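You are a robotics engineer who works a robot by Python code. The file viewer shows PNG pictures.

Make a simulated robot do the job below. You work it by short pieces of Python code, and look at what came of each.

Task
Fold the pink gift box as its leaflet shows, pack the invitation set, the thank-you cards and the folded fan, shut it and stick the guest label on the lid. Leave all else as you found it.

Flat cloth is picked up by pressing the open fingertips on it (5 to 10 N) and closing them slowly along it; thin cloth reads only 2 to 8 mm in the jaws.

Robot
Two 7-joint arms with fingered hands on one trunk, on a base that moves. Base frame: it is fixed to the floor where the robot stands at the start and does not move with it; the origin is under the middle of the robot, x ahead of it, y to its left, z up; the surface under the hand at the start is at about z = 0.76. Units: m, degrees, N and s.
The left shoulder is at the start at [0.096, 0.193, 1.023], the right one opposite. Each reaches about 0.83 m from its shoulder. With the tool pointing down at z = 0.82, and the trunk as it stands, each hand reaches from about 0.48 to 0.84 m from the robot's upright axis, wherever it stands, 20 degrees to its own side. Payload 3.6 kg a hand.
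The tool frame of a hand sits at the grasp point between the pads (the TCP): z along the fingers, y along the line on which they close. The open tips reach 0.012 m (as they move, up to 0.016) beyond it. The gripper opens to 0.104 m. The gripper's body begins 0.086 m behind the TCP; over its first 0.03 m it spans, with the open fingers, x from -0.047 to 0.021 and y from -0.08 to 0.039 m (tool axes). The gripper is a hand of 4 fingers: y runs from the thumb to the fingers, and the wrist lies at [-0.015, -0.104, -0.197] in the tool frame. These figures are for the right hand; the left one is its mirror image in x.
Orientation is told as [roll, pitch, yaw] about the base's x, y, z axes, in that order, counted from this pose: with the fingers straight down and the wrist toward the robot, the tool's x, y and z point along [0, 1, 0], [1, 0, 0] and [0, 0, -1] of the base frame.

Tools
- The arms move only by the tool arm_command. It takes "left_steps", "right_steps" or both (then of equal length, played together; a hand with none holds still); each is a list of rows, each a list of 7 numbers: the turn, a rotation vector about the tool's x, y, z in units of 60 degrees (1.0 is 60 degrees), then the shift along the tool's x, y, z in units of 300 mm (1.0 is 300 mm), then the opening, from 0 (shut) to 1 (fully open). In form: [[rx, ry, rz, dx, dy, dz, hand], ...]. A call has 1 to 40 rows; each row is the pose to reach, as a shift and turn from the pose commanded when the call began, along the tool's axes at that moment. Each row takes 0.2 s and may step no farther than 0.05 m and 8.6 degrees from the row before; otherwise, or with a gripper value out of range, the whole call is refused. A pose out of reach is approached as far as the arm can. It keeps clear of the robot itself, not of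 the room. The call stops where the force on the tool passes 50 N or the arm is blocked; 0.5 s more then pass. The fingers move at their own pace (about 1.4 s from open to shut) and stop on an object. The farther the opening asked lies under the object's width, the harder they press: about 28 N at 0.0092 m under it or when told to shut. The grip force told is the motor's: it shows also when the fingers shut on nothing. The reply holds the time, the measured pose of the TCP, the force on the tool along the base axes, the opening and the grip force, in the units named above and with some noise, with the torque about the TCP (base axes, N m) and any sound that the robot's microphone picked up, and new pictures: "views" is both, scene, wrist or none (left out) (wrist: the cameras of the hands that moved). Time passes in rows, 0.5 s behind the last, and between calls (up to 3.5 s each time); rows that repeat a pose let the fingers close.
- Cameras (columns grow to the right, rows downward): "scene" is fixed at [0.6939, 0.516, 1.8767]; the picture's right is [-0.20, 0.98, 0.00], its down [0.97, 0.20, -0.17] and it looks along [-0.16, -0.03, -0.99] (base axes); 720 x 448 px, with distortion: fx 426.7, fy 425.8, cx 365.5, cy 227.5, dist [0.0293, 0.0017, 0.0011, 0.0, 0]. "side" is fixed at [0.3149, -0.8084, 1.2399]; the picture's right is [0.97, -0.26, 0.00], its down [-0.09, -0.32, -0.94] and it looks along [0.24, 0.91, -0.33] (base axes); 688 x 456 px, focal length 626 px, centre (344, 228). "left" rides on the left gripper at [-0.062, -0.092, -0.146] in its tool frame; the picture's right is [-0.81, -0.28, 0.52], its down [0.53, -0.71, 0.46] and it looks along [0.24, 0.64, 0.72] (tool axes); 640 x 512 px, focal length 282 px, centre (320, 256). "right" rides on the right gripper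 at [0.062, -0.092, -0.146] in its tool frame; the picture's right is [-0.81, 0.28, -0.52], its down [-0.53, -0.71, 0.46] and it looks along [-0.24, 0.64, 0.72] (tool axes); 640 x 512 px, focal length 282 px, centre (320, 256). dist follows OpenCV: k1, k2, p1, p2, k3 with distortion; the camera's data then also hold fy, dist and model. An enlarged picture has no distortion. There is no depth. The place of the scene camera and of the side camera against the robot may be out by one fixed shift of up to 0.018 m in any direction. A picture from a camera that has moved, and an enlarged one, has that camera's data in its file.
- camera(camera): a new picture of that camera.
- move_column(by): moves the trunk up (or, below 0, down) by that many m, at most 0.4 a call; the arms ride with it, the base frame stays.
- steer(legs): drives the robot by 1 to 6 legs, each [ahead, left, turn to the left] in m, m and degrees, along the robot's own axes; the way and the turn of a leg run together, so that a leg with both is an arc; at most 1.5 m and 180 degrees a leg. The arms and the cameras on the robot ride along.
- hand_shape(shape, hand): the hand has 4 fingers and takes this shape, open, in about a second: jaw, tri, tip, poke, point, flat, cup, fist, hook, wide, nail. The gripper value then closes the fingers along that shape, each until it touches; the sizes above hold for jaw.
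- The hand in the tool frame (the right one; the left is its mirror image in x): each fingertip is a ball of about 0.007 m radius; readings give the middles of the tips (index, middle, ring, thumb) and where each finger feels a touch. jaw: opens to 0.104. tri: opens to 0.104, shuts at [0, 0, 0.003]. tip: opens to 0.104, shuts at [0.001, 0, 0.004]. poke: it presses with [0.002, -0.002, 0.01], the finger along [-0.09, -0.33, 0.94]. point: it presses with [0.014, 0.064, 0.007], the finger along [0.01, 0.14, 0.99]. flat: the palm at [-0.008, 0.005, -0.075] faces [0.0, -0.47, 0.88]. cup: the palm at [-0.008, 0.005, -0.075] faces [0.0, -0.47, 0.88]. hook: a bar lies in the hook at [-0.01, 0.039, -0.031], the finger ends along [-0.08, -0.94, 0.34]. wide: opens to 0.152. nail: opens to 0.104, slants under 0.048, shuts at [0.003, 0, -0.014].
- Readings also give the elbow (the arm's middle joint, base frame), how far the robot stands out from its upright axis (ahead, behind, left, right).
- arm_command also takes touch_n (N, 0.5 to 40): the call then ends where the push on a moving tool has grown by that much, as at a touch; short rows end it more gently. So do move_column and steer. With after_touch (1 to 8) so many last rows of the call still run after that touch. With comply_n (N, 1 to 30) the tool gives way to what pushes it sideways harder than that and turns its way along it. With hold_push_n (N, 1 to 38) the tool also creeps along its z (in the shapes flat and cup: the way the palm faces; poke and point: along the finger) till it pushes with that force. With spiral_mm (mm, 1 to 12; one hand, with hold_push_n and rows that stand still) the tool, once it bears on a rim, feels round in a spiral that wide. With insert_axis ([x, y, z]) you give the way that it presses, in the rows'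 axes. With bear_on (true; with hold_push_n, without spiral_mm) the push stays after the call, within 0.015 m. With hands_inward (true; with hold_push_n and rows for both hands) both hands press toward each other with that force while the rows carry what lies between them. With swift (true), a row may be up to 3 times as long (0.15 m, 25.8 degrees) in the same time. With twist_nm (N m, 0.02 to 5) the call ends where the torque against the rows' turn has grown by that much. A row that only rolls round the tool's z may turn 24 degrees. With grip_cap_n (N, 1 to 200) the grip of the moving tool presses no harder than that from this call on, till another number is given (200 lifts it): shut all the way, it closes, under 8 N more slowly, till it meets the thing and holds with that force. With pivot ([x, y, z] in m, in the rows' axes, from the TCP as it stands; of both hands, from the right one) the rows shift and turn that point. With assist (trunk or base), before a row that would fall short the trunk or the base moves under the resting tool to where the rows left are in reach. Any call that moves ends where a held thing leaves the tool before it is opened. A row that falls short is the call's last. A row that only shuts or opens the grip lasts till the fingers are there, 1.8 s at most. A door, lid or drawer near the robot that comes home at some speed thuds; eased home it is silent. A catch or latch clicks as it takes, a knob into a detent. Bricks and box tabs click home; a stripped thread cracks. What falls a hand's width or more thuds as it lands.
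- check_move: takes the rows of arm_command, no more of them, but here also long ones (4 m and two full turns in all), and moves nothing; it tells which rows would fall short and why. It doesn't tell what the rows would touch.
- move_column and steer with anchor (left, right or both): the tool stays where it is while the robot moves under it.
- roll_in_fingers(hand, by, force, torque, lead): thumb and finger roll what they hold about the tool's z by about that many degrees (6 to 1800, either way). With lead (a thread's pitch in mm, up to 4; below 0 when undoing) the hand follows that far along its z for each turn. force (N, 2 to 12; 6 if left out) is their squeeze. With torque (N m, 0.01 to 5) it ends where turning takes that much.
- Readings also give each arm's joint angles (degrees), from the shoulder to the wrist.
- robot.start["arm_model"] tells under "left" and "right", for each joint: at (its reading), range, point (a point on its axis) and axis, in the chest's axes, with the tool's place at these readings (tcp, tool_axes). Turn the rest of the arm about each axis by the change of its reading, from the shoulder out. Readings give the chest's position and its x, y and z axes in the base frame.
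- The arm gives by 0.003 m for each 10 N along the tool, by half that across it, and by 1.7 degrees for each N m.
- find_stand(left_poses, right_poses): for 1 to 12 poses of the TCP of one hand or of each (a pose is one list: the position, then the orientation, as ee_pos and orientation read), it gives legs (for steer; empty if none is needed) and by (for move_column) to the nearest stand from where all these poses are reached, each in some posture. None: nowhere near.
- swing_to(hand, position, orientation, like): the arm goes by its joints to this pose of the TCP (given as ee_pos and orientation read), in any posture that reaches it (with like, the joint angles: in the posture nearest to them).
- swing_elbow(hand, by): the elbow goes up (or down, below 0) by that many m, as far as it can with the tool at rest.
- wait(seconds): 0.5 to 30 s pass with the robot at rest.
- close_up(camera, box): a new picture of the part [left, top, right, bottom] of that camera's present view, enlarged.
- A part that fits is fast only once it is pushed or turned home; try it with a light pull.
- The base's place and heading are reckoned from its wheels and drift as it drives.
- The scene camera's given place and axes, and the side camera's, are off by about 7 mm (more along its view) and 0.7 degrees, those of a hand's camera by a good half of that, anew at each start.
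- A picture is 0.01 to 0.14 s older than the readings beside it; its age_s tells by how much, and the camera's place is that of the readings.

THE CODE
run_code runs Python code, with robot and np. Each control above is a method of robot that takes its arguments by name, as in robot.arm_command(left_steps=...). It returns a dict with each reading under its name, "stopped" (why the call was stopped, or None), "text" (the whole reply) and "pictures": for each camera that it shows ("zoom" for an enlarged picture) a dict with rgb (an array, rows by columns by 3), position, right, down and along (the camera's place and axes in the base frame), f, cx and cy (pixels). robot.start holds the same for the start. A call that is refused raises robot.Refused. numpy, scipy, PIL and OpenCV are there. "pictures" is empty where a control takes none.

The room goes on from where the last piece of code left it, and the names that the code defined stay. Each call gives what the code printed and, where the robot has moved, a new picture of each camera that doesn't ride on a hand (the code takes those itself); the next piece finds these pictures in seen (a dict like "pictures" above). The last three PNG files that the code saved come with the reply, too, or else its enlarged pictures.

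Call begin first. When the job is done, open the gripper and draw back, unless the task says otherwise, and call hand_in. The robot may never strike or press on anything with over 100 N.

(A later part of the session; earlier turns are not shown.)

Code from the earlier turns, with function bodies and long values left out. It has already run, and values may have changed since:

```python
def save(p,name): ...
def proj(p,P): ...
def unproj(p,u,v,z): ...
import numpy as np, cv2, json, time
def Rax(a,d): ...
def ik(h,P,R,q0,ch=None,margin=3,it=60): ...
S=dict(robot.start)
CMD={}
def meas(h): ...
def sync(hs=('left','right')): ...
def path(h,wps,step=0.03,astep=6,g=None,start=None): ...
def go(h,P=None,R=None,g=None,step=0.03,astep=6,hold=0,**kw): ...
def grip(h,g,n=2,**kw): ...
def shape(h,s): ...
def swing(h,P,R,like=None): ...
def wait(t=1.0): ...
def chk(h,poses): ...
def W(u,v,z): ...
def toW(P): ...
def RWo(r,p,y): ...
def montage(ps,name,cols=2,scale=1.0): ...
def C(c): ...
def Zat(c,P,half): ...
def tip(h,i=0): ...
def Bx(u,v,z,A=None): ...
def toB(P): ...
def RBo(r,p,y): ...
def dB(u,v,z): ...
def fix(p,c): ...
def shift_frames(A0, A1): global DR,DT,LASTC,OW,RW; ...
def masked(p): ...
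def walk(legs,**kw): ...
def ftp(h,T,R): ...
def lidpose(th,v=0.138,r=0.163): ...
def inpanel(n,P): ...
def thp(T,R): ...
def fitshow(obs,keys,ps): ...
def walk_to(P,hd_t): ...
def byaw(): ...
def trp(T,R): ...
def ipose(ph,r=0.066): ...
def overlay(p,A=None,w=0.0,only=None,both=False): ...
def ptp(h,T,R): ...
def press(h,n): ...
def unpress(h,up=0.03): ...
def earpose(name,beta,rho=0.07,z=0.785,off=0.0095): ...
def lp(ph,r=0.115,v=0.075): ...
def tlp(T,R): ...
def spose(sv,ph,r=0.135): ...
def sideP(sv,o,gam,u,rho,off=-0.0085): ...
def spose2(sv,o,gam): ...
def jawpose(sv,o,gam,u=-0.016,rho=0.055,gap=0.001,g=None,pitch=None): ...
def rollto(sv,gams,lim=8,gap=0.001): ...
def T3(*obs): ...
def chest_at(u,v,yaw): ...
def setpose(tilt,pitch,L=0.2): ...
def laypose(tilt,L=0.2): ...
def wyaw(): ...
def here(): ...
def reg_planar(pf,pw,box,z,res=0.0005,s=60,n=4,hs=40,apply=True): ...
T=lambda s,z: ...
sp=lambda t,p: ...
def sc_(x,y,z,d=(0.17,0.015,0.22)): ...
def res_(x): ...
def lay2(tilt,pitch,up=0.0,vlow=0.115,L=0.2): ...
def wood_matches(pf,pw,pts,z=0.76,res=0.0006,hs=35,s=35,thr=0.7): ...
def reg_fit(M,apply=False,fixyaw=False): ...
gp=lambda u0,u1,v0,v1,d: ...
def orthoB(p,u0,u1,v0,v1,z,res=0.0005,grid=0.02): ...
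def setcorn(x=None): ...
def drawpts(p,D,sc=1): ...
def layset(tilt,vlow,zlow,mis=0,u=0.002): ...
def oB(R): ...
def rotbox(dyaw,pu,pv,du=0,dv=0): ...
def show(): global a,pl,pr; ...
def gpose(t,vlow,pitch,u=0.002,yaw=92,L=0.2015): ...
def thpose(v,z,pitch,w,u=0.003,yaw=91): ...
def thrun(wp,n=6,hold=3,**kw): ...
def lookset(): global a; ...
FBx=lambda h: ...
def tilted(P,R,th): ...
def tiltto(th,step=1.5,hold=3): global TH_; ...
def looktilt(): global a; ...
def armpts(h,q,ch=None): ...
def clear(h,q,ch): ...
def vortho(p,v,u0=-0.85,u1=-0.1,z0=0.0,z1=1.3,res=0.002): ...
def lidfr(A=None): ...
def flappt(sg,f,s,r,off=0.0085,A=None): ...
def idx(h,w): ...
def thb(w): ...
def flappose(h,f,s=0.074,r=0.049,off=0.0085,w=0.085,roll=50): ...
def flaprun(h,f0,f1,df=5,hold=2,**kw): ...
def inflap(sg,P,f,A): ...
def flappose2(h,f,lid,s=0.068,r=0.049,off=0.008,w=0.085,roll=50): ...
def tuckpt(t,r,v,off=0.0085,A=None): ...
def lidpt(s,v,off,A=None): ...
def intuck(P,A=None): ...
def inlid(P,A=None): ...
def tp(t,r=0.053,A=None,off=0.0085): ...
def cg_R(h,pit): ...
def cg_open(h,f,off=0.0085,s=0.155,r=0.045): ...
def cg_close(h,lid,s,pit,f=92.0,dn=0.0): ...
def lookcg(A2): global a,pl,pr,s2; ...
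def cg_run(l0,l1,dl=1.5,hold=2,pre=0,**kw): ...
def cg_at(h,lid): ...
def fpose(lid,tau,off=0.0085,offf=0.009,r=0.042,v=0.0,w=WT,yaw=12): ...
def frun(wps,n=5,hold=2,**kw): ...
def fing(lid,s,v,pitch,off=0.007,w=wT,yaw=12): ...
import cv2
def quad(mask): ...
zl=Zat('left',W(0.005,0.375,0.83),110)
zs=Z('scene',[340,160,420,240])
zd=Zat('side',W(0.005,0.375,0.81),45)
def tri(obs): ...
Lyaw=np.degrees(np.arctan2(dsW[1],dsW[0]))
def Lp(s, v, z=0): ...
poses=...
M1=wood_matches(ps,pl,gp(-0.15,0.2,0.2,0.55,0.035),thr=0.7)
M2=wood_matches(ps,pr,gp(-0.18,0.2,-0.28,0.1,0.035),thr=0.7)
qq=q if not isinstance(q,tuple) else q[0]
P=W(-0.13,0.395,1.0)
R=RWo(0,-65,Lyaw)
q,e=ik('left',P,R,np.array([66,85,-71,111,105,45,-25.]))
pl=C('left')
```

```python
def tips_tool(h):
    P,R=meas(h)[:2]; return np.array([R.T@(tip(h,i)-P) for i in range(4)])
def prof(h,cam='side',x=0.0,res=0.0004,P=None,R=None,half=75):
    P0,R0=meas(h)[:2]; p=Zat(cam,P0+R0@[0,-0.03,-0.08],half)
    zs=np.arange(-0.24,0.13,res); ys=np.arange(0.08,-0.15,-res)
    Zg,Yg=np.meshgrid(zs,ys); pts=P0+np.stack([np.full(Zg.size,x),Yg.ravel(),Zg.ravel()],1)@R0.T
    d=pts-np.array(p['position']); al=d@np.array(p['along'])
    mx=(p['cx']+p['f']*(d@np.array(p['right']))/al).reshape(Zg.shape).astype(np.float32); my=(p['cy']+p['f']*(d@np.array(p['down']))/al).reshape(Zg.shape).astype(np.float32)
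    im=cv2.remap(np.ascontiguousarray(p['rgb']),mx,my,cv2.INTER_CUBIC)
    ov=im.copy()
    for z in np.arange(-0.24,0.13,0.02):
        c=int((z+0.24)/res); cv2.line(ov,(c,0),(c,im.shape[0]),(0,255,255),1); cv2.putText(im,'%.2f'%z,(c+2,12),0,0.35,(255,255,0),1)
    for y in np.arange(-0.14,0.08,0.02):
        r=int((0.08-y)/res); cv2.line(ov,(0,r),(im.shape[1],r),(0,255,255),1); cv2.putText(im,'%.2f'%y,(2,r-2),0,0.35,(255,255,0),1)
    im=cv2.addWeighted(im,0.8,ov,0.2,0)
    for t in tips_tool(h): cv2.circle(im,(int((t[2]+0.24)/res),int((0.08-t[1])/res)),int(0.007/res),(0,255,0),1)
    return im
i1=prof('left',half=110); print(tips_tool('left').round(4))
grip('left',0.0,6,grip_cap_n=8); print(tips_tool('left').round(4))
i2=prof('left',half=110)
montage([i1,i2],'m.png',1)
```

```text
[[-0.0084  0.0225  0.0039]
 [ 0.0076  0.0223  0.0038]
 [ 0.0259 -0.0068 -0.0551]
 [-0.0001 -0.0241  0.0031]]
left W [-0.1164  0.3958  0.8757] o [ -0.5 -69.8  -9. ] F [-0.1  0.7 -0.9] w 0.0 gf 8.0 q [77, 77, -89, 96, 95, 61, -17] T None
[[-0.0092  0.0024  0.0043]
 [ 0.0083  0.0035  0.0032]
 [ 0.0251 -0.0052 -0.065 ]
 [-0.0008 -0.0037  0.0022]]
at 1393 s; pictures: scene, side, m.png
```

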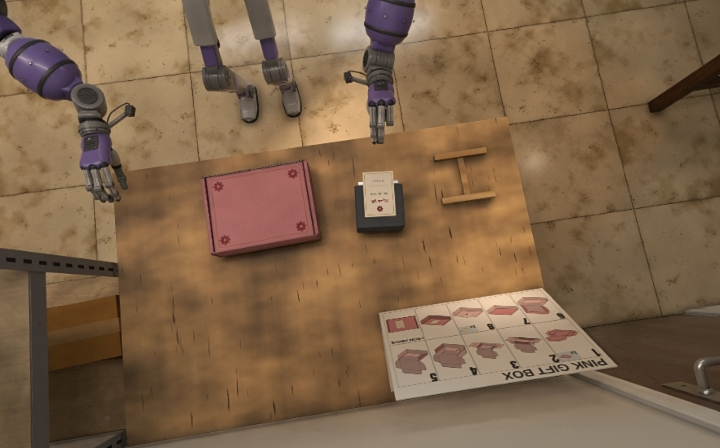

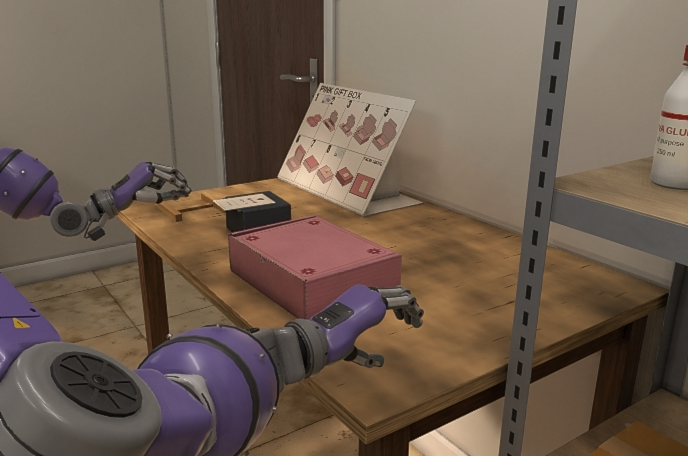

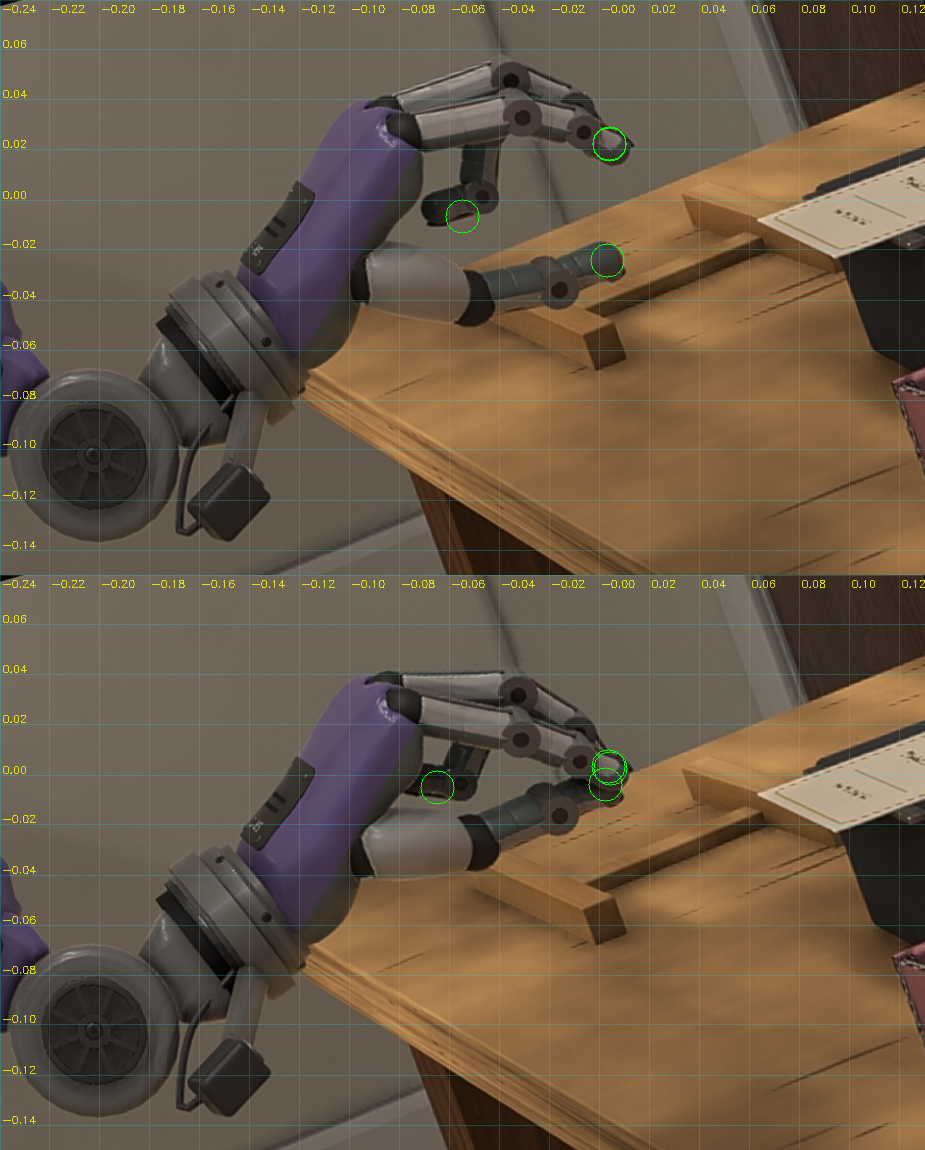

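```python
grip('left',0.25,4)
RL=RWo(0,-76,Lyaw)
go('left',Lp(-0.05,0,0.012),RL,step=0.01,touch_n=3)
go('left',Lp(-0.018,0,0.0015),RL,step=0.01,hold=3,touch_n=3)
def labpts():
    return [Lp(0,0.038),Lp(0,-0.038),Lp(0.114,-0.038),Lp(0.114,0.038)]
def drawq(p,pts,col=(0,255,0),im=None):
    im=np.ascontiguousarray(p['rgb']).copy() if im is None else im
    xy=np.array([proj(p,x) for x in pts]).reshape(-1,2)
    cv2.polylines(im,[np.round(xy*8).astype(np.int32)],True,col,1,cv2.LINE_AA,3); return im
def looklab(pts,Pc=None):
    global pl,zl,zs,zd
    Pc=sum(pts)/4 if Pc is None else Pc
    pl=C('left'); zl=Zat('left',meas('left')[0],130); zs=Zat('scene',Pc,45); zd=Zat('side',Pc,60)
    montage([drawq(x,pts) for x in (pl,zl,zs,zd)],'m.png',2)
looklab(labpts(),Lp(0.02,0))
```

```text
left W [-0.1164  0.3958  0.8756] o [ -0.5 -69.8  -9. ] F [ 0.4 -0.4 -0.9] w 0.0251 gf 0.0 q [77, 77, -89, 96, 95, 61, -17] T None
left W [-0.0973  0.3919  0.8495] o [ -0.5 -76.4  -8.8] F [ 0.9 -0.2 -0.5] w 0.0251 gf 0.1 q [76, 67, -91, 82, 91, 70, -12] T None
left W [-0.0655  0.3847  0.839 ] o [ -0.5 -76.4  -8.8] F [ 0.  -0.9  0.5] w 0.0251 gf 0.0 q [77, 60, -90, 73, 90, 68, -9] T None
at 1399 s; pictures: scene, side, m.png
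```

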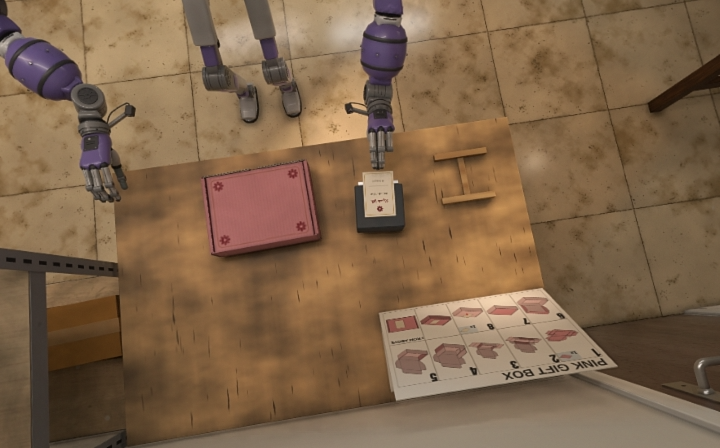

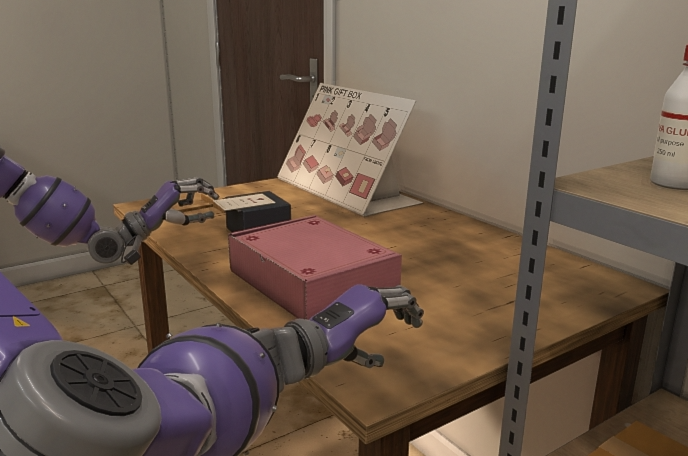

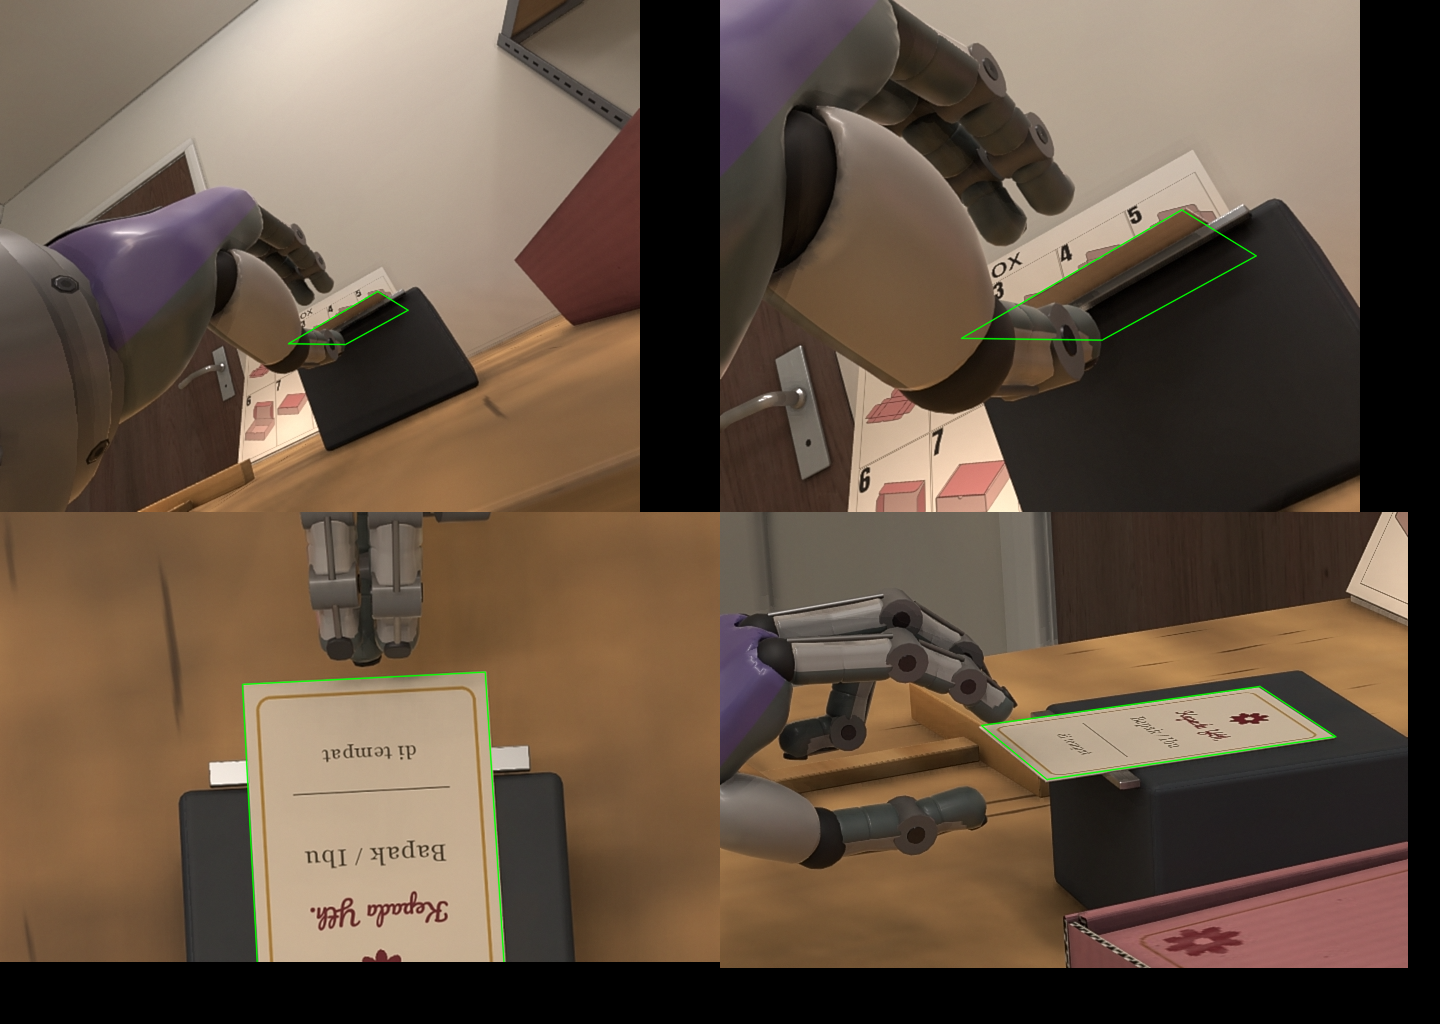

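```python
go('left',Lp(0.009,0,0.0002),RL,step=0.005,hold=3,touch_n=3)
grip('left',0.1,4,grip_cap_n=7)
for i in (0,1,3): print(i,toW(tip('left',i)))
grip('left',0.0,10,grip_cap_n=7)
wait(0.7); print(FBx('left')); print(tips_tool('left').round(4))
looklab(labpts(),Lp(0.04,0))
```

```text
left W [-0.0373  0.3802  0.8383] o [ -0.6 -76.4  -8.7] F [-0.4 -0.6  0.4] w 0.0251 gf 0.0 q [79, 56, -89, 66, 89, 65, -7] T None
left W [-0.0374  0.3802  0.8383] o [ -0.5 -76.4  -8.8] F [-0.6  0.8 -0.6] w 0.0093 gf 0.0 q [79, 56, -89, 66, 89, 65, -7] T None
0 [-0.0315  0.3705  0.8489]
1 [-0.0293  0.3881  0.8486]
3 [-0.0369  0.3802  0.8248]
left W [-0.0374  0.3802  0.8383] o [ -0.6 -76.4  -8.7] F [ 0.4 -0.1  0.5] w 0.0002 gf 7.1 q [79, 56, -89, 66, 89, 65, -7] T [[-0.009, 0.0012, 0.0052], [0.0083, 0.0012, 0.0042], None, [-0.0005, 0.0007, 0.001]]
[-0.08  0.15  0.1 ]
[[-0.0081  0.0067  0.0048]
 [ 0.0083  0.0061  0.0025]
 [ 0.0253 -0.0048 -0.0659]
 [ 0.0001 -0.0053  0.0034]]
at 1405 s; pictures: scene, side, m.png
```

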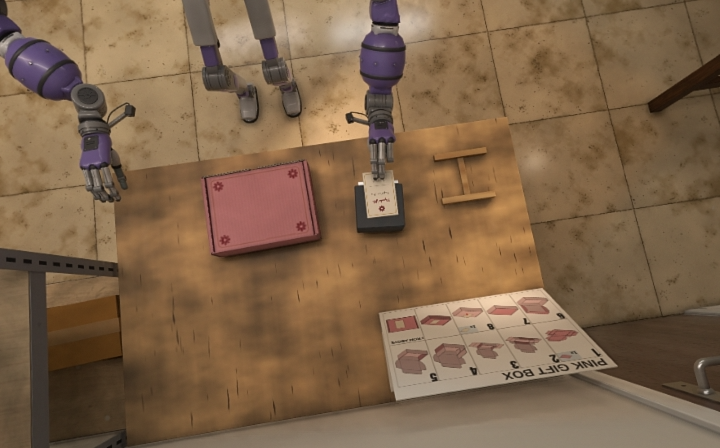

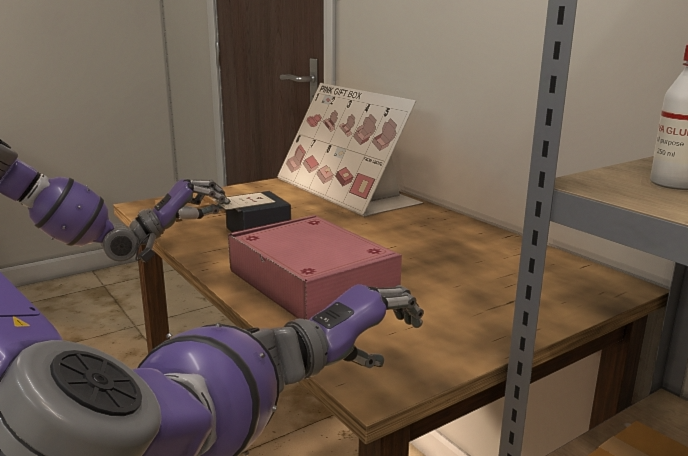

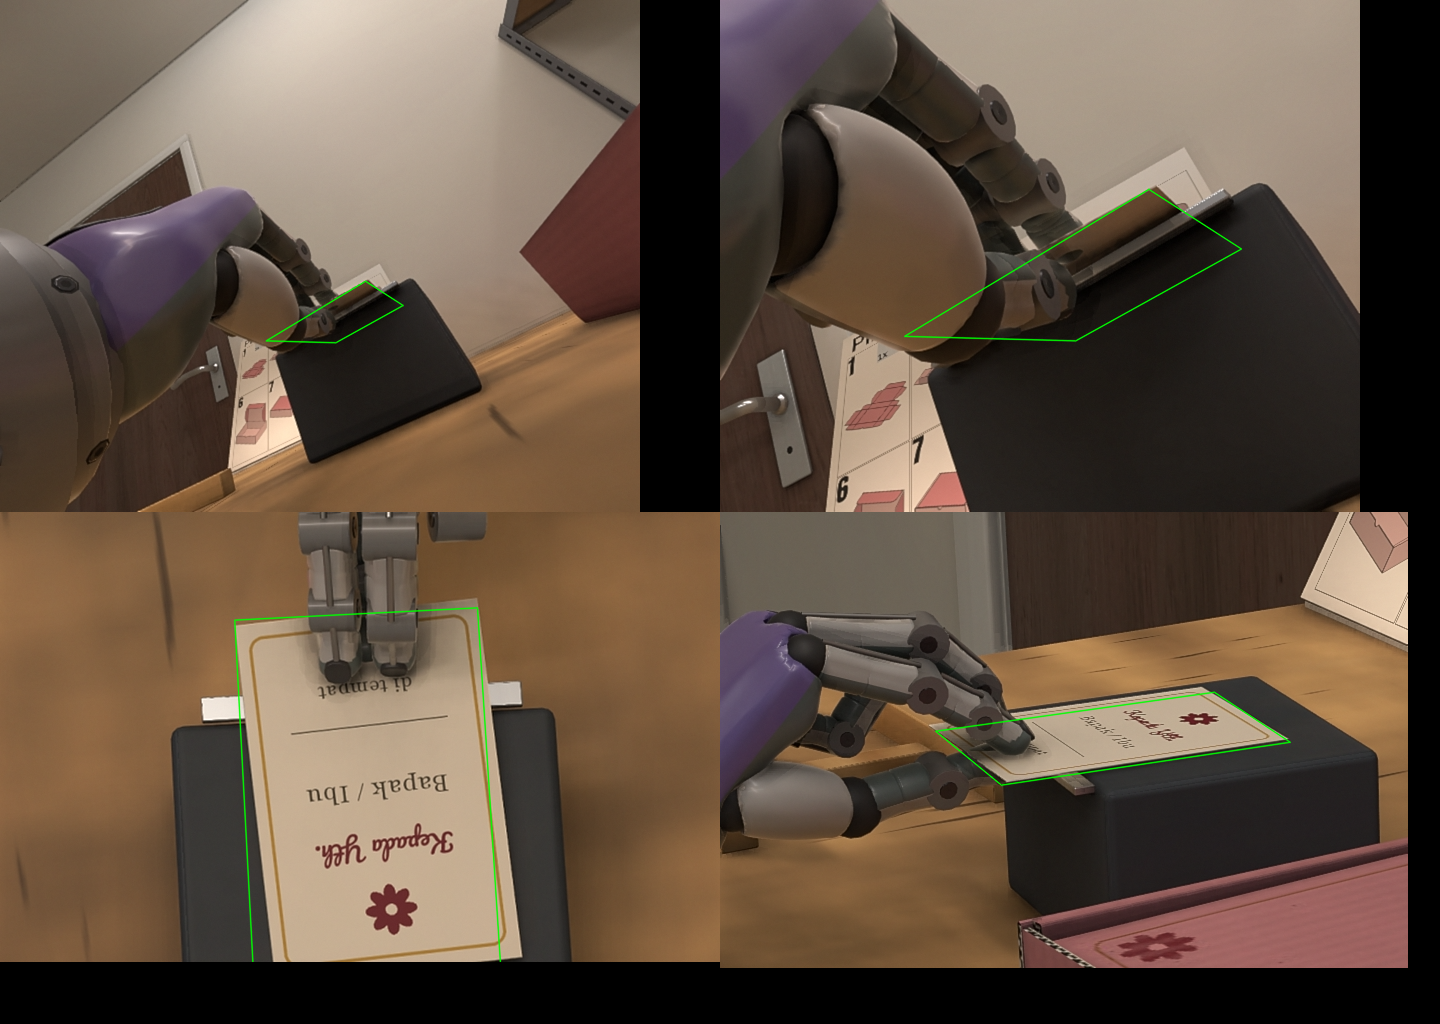

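```python
P0=CMD['left'][0].copy()
go('left',P0+[0,0,0.015],step=0.003,hold=3,touch_n=3); print(FBx('left'))
go('left',P0+[0,0,0.05],step=0.006,hold=4); print(FBx('left'))
print(tips_tool('left').round(4))
LT=np.array([[0.038,0,-0.009],[-0.038,0,-0.009],[-0.038,0,0.105],[0.038,0,0.105]])
def lab_now(): 
    P,R=meas('left')[:2]; return [P+R@x for x in LT]
looklab(lab_now())
```

```text
left W [-0.0399  0.3821  0.8543] o [ -0.5 -76.4  -8.8] F [ 0.9 -1.   0.6] w 0.0002 gf 7.4 q [82, 59, -92, 70, 91, 65, -8] T [[-0.0078, 0.0012, 0.004], [0.0081, 0.0009, 0.003], None, [-0.0002, 0.0, 0.0013]]
[ 0.16 -0.4  -0.07]
left W [-0.0386  0.3827  0.8869] o [ -0.5 -76.4  -8.8] F [-0.2  0.4 -0.2] w 0.0002 gf 7.2 q [84, 63, -89, 77, 93, 61, -12] T [[-0.0072, 0.0015, 0.0037], [0.0096, -0.0002, 0.0017], None, [-0.0002, -0.0001, 0.0031]]
[ 0.04 -0.05  0.21]
[[-0.0081  0.0067  0.0048]
 [ 0.0092  0.0061  0.0033]
 [ 0.0251 -0.0041 -0.0661]
 [ 0.0003 -0.0061  0.0039]]
at 1410 s; pictures: scene, side, m.png
```

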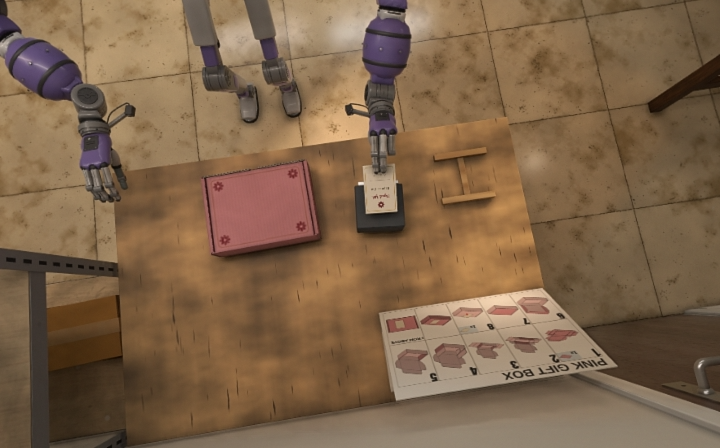

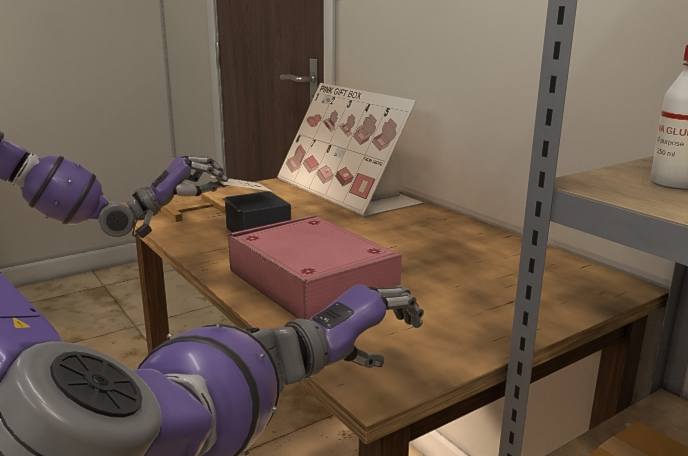

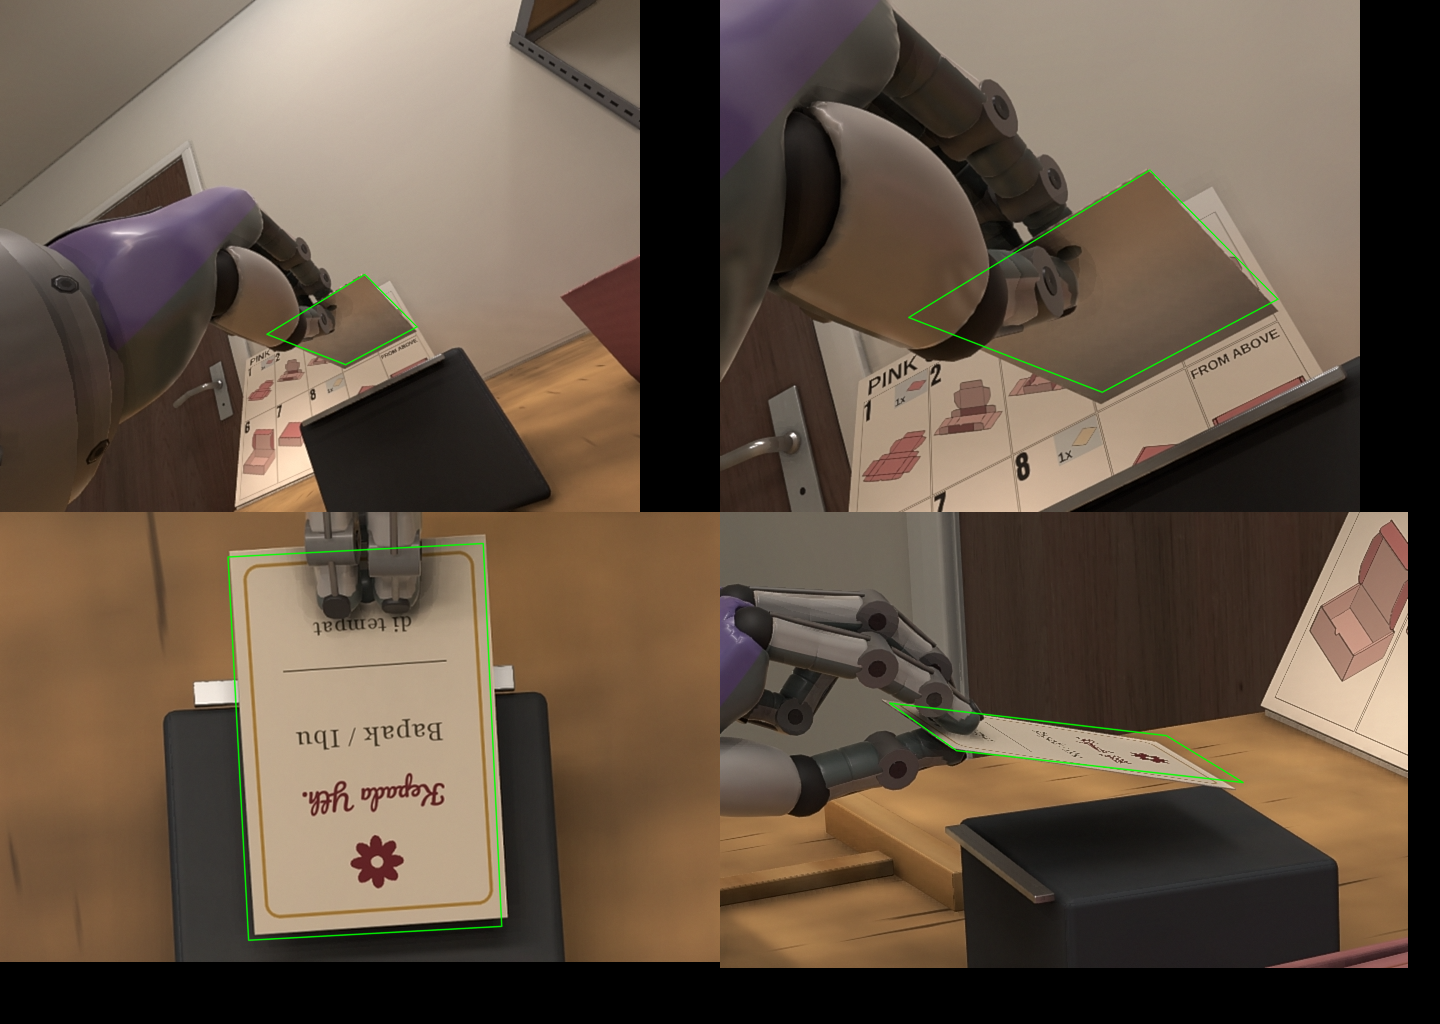

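```python
FE=np.array([0.0015,-0.003,0.103])
Rp=RBo(0,-71,-0.8)
def at_far(u,v,z,R): return Bx(u,v,z)-R@FE
Ph=at_far(0.057,-0.02,0.858,Rp)
print(chk('left',[(CMD['left'][0]+[0,0,0.03],RL,0),(Ph+[0,0,0.02],Rp,0),(Ph,Rp,0),(Ph-[0,0,0.02],Rp,0)]))
go('left',CMD['left'][0]+[0,0,0.03],step=0.01)
go('left',Ph+[0,0,0.02],Rp,step=0.02,astep=2)
go('left',Ph,Rp,step=0.005,hold=4)
looklab(lab_now())
```

```text
every row is in reach
left fingertips at the last pose, as now bent (base frame): [[0.497, 0.185, 0.881], [0.49, 0.2, 0.882], [0.421, 0.19, 0.894], [0.49, 0.19, 0.87]]
left W [-0.0409  0.3807  0.9198] o [ -0.4 -76.3  -8.8] F [-0.9 -0.5  0.5] w 0.0002 gf 6.8 q [85, 67, -87, 84, 94, 57, -15] T [[-0.0081, 0.001, 0.0025], [0.008, 0.0001, 0.0021], None, [0.0002, 0.0, 0.0031]]
left W [-0.0656  0.0609  0.9159] o [  0.2 -71.   -3. ] F [-0.6  1.1 -0.1] w 0.0002 gf 6.9 q [85, 30, -85, 98, 125, 75, -75] T [[-0.0093, -0.0005, 0.0045], [0.0092, 0.0004, 0.0018], None, [-0.0004, 0.0003, 0.002]]
left W [-0.0648  0.0605  0.8967] o [  0.2 -70.9  -2.9] F [-0.3  0.6  0.1] w 0.0002 gf 6.5 q [83, 29, -86, 95, 123, 75, -72] T [[-0.0092, -0.0003, 0.0046], [0.0091, 0.0001, 0.0023], None, [0.0, 0.0002, 0.0037]]
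at 1416 s; pictures: scene, side, m.png
```

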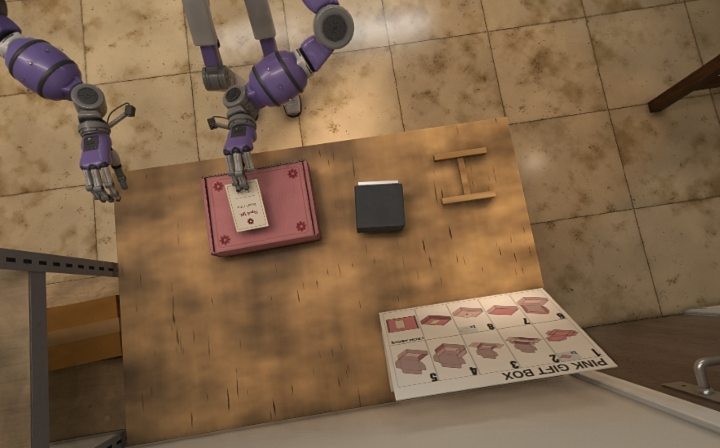

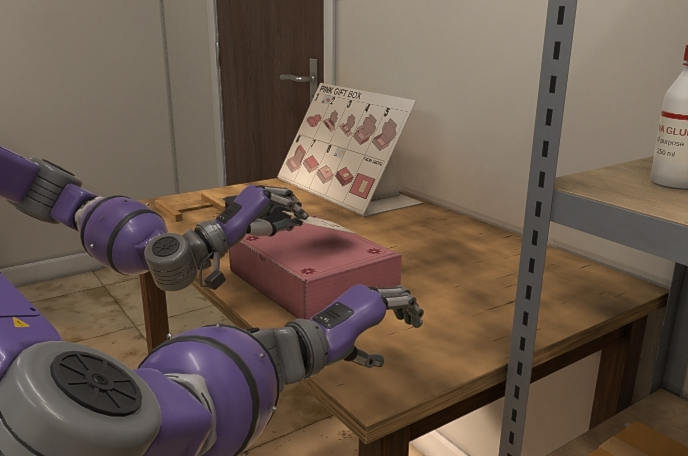

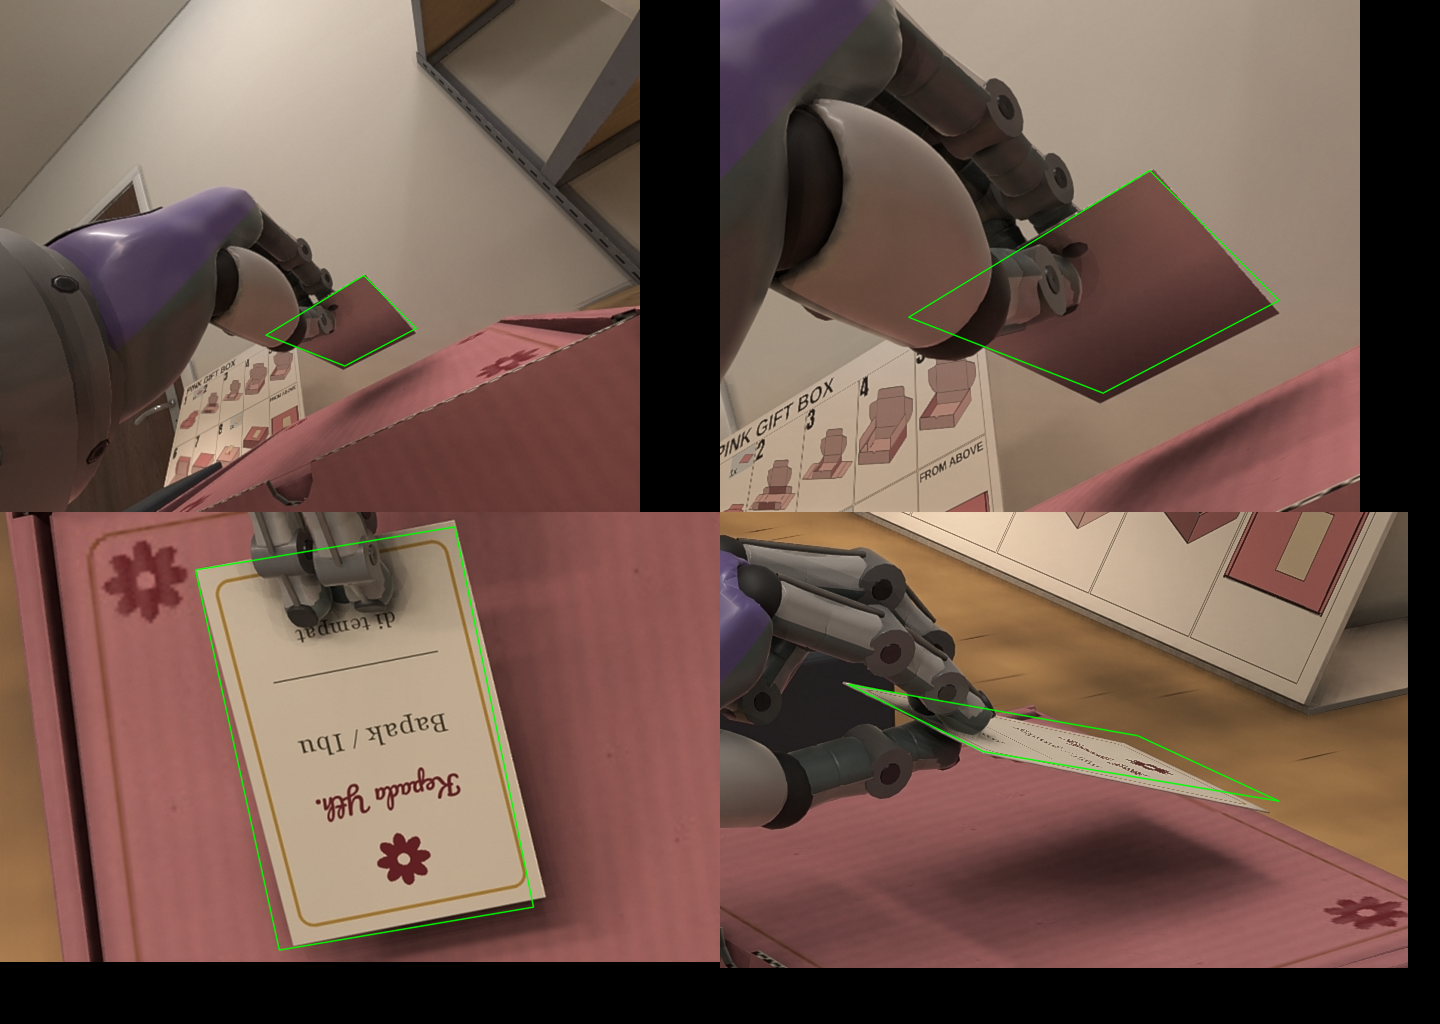

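```python
def tri(obs):
    A_=np.zeros((3,3)); b_=np.zeros(3); rays=[]
    for p,(x,y) in obs:
        P0=np.array(p['position']); d=np.array(p['along'])+np.array(p['right'])*(x-p['cx'])/p['f']+np.array(p['down'])*(y-p['cy'])/p['f']; d/=np.linalg.norm(d)
        M=np.eye(3)-np.outer(d,d); A_+=M; b_+=M@P0; rays.append((P0,M))
    X=np.linalg.solve(A_,b_); return X,max(np.linalg.norm(M@(X-P0)) for P0,M in rays)
Pm,Rm=meas('left')[:2]
out={}
for nm,obs in [('nl',[(zs,(455,8)),(zd,(123,170))]),('nr',[(zs,(196,57)),(zd,(263,241)),(zl,(436,170))]),('fr',[(zs,(294,433)),(zd,(550,300)),(zl,(559,313))]),('fl',[(zs,(546,385)),(zl,(380,403))])]:
    X,e=tri(obs); out[nm]=X; print(nm,toB(X).round(4),round(e,4),'tool',(Rm.T@(X-Pm)).round(4))
def flower(p,P,r=40):
    x,y=np.array(proj(p,P)).ravel()[:2]; im=p['rgb'].astype(float); yy,xx=np.mgrid[:im.shape[0],:im.shape[1]]
    near=(xx-x)**2+(yy-y)**2<r*r; g=im[...,1]; med=np.median(g[near&((xx-x)**2+(yy-y)**2>0.7*r*r)])
    m=near&(g<0.65*med); return (xx[m].mean(),yy[m].mean())
for u,v in [(0.068,-0.0935),(-0.068,-0.0935),(-0.068,0.0935),(0.068,0.0935)]:
    P=Bx(u,v,0.835); a=Zat('scene',P,18); b=Zat('side',P,25)
    ra=0.015*a['f']/np.linalg.norm(P-a['position']); rb=0.016*b['f']/np.linalg.norm(P-b['position'])
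    fa=flower(a,P,ra)
    print((u,v),'scene only',toB(unproj(a,fa[0],fa[1],0.835)).round(4),end=' ')
    if v<0:
        X,e=tri([(a,fa),(b,flower(b,P,rb))]); print(toB(X).round(4),round(e,4))
    else: print()
```

```text
nl [-0.0486  0.0177  0.9005] 0.0001 tool [ 0.0386  0.0002 -0.0108]
nr [-0.0481 -0.0595  0.8989] 0.0009 tool [-0.0386 -0.0008 -0.009 ]
fr [ 0.0585 -0.0572  0.8581] 0.0007 tool [-0.0353 -0.0044  0.1051]
fl [0.0582 0.0188 0.8594] 0.0009 tool [ 0.0408 -0.0037  0.1036]
(0.068, -0.0935) scene only [ 0.0681 -0.0937  0.835 ] [ 0.068  -0.094   0.8342] 0.0001
(-0.068, -0.0935) scene only [-0.0679 -0.0925  0.835 ] [-0.0692 -0.0938  0.831 ] 0.0
(-0.068, 0.0935) scene only [-0.0677  0.0935  0.835 ] 
(0.068, 0.0935) scene only [0.0681 0.093  0.835 ]
at 1416 s; pictures: 1270_zoom.png, 1271_zoom.png, 1272_zoom.png
```

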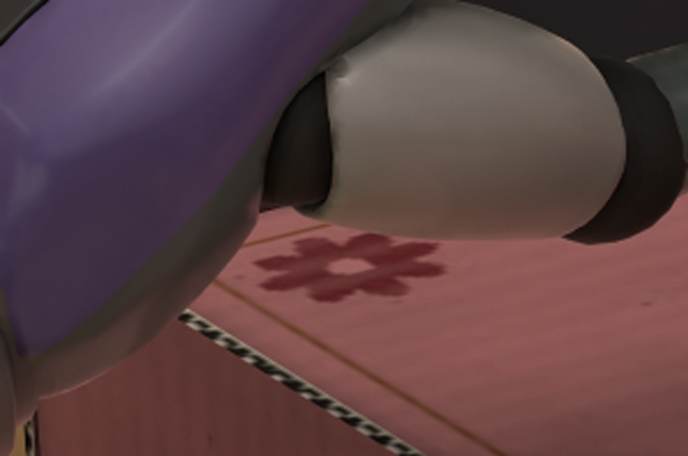

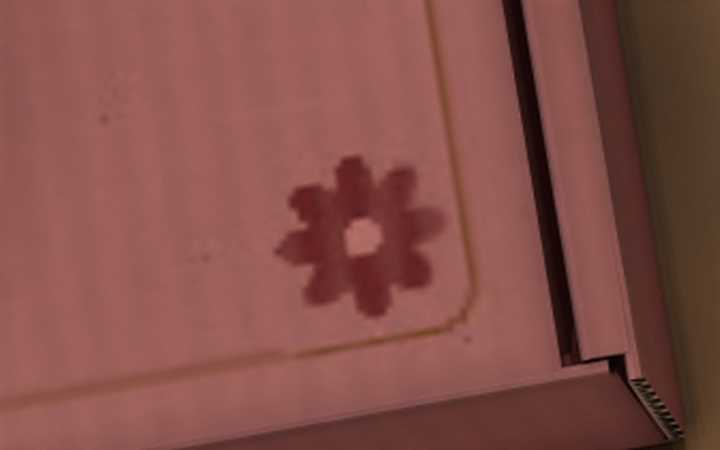

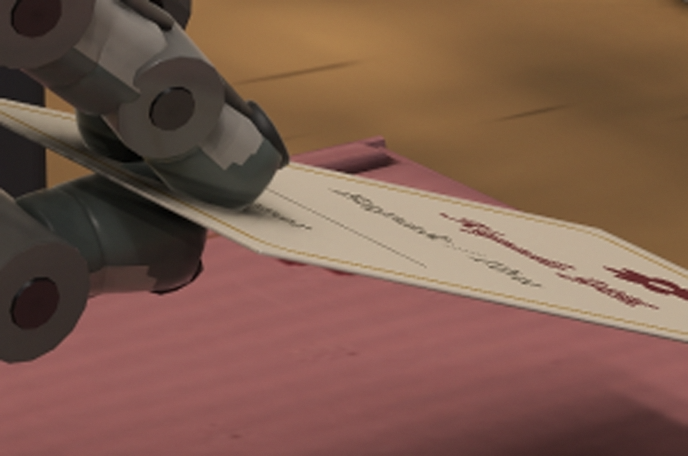

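```python
fe=(out['fr']+out['fl'])/2
Pc,Rc=CMD['left']; FEc=Rc.T@(fe-Pc); print(FEc)
Rp2=Rax(np.array([0,0,1.]),-0.2)@Rax(dB(1,0,0),-1.0)@Rc
Pn=Bx(0.0572,-0.020,0.8375)-Rp2@FEc
go('left',Pn+[0,0,0.008],Rp2,step=0.004)
go('left',Pn,Rp2,step=0.002,hold=4)
LT=np.array([Rm.T@(out[k]-Pm) for k in ('nl','nr','fr','fl')])
TG=[Bx(-0.057,0.018,0.8315),Bx(-0.057,-0.058,0.8315),Bx(0.057,-0.058,0.834),Bx(0.057,0.018,0.834)]
def looklab2():
    global pl,zl,zs,zd
    Pc=sum(TG)/4+[0,0,0.015]; pts=lab_now()
    pl=C('left'); zl=Zat('left',meas('left')[0]+meas('left')[1]@[0,0,0.04],130); zs=Zat('scene',Pc,48); zd=Zat('side',Pc,60)
    montage([drawq(x,TG,(0,200,255),drawq(x,pts)) for x in (pl,zl,zs,zd)],'m.png',2)
looklab2()
print([toB(x).round(4).tolist() for x in lab_now()])
```

```text
[ 0.0023 -0.0019  0.104 ]
left W [-0.0659  0.0614  0.8849] o [ -3.2 -71.4   0.1] F [ 0.5 -0.6 -0.4] w 0.0002 gf 6.7 q [82, 29, -86, 93, 120, 75, -70] T [[-0.0092, 0.0001, 0.0041], [0.0091, -0.0008, 0.0015], None, [0.0002, 0.0003, 0.0031]]
left W [-0.0658  0.061   0.876 ] o [ -3.2 -71.2   0.3] F [-0.3 -0.3 -0.4] w 0.0002 gf 7.3 q [82, 28, -87, 92, 120, 76, -68] T [[-0.0095, -0.0001, 0.0047], [0.0088, -0.0004, 0.0019], None, [0.0002, -0.0004, 0.0031]]
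[[-0.0496, 0.0183, 0.879], [-0.0491, -0.0589, 0.8789], [0.0578, -0.0575, 0.8386], [0.0574, 0.0186, 0.8385]]
at 1419 s; pictures: scene, side, m.png
```

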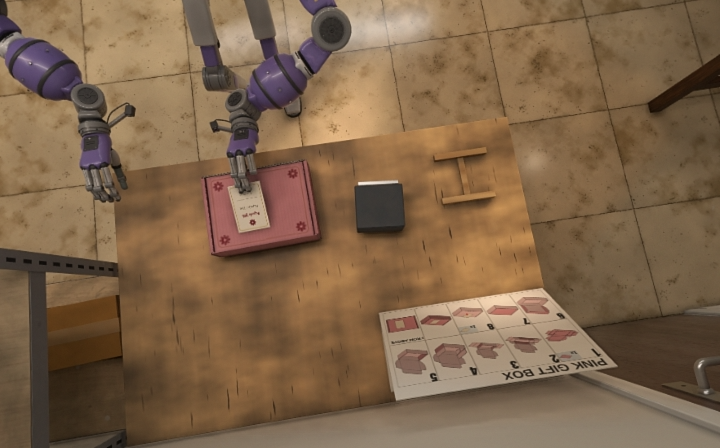

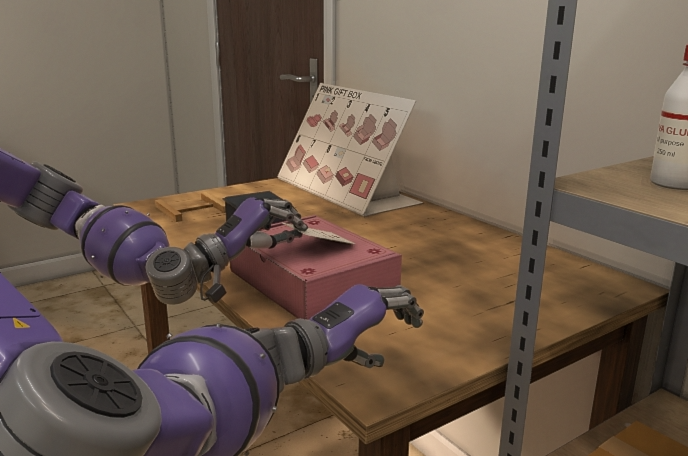

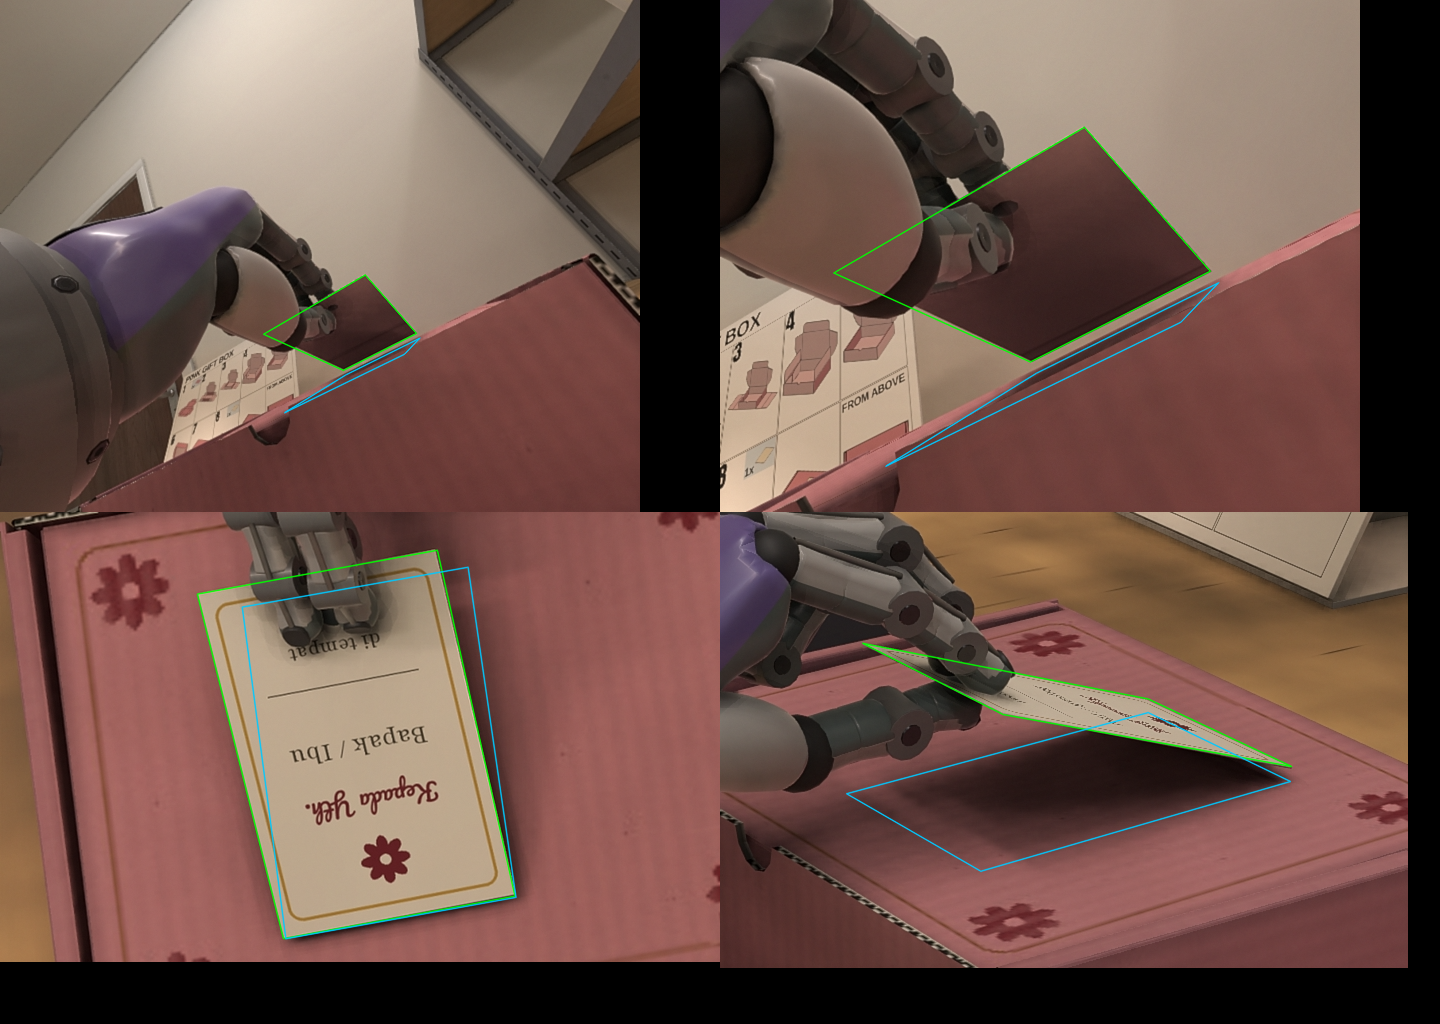

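```python
go('left',CMD['left'][0]-[0,0,0.0055],step=0.001,hold=4); print(FBx('left'))
print([toB(x).round(4).tolist() for x in lab_now()])
looklab2()
for yaw,pitch in [(30,-10),(45,-20),(60,-20),(45,-35)]:
    R=RBo(0,0,yaw)@Rax(np.array([1.,0,0]),0); R=RBo(0,pitch,yaw)
    P=Bx(0.05,-0.02,0.85); q,e=ik('right',P,R,np.array(S['right_joint angles'])); 
    print(yaw,pitch,q.round(0),round(e,4),[toB(p).round(3).tolist() for p in armpts('right',q)][3:])
```

```text
left W [-0.0655  0.0605  0.8696] o [ -3.2 -71.2   0.3] F [-0.4  0.4  0.1] w 0.0002 gf 7.0 q [82, 28, -88, 91, 120, 76, -68] T [[-0.0093, -0.0003, 0.0044], [0.0086, -0.0003, 0.003], None, [0.0003, -0.0001, 0.003]]
[ 0.22 -0.43 -0.19]
[[-0.0493, 0.0178, 0.8726], [-0.0488, -0.0594, 0.8725], [0.0581, -0.058, 0.8322], [0.0578, 0.0181, 0.8321]]
30 -10 [ 117.    2. -101.   40.   87.  -32.   11.] 0.0 [[-0.307, -0.245, 1.078], [-0.217, -0.215, 1.063], [-0.061, -0.102, 1.026], [-0.026, -0.081, 0.989], [0.05, -0.02, 0.85]]
45 -20 [ 127.   -1. -144.   41.   27.   18.  101.] 0.0001 [[-0.306, -0.24, 1.114], [-0.214, -0.22, 1.091], [-0.057, -0.148, 1.0], [-0.024, -0.115, 0.97], [0.05, -0.02, 0.85]]
60 -20 [ 121.   -3. -142.   25.   22.   40.   97.] 0.017 [[-0.308, -0.23, 1.084], [-0.212, -0.222, 1.073], [-0.036, -0.169, 1.005], [-0.012, -0.129, 0.975], [0.035, -0.018, 0.856]]
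45 -35 [ 110.   13. -101.   50.   -0.    9.   87.] 0.0003 [[-0.319, -0.308, 1.042], [-0.231, -0.28, 1.013], [-0.08, -0.171, 0.952], [-0.043, -0.134, 0.935], [0.05, -0.02, 0.85]]
at 1421 s; pictures: scene, side, m.png
```

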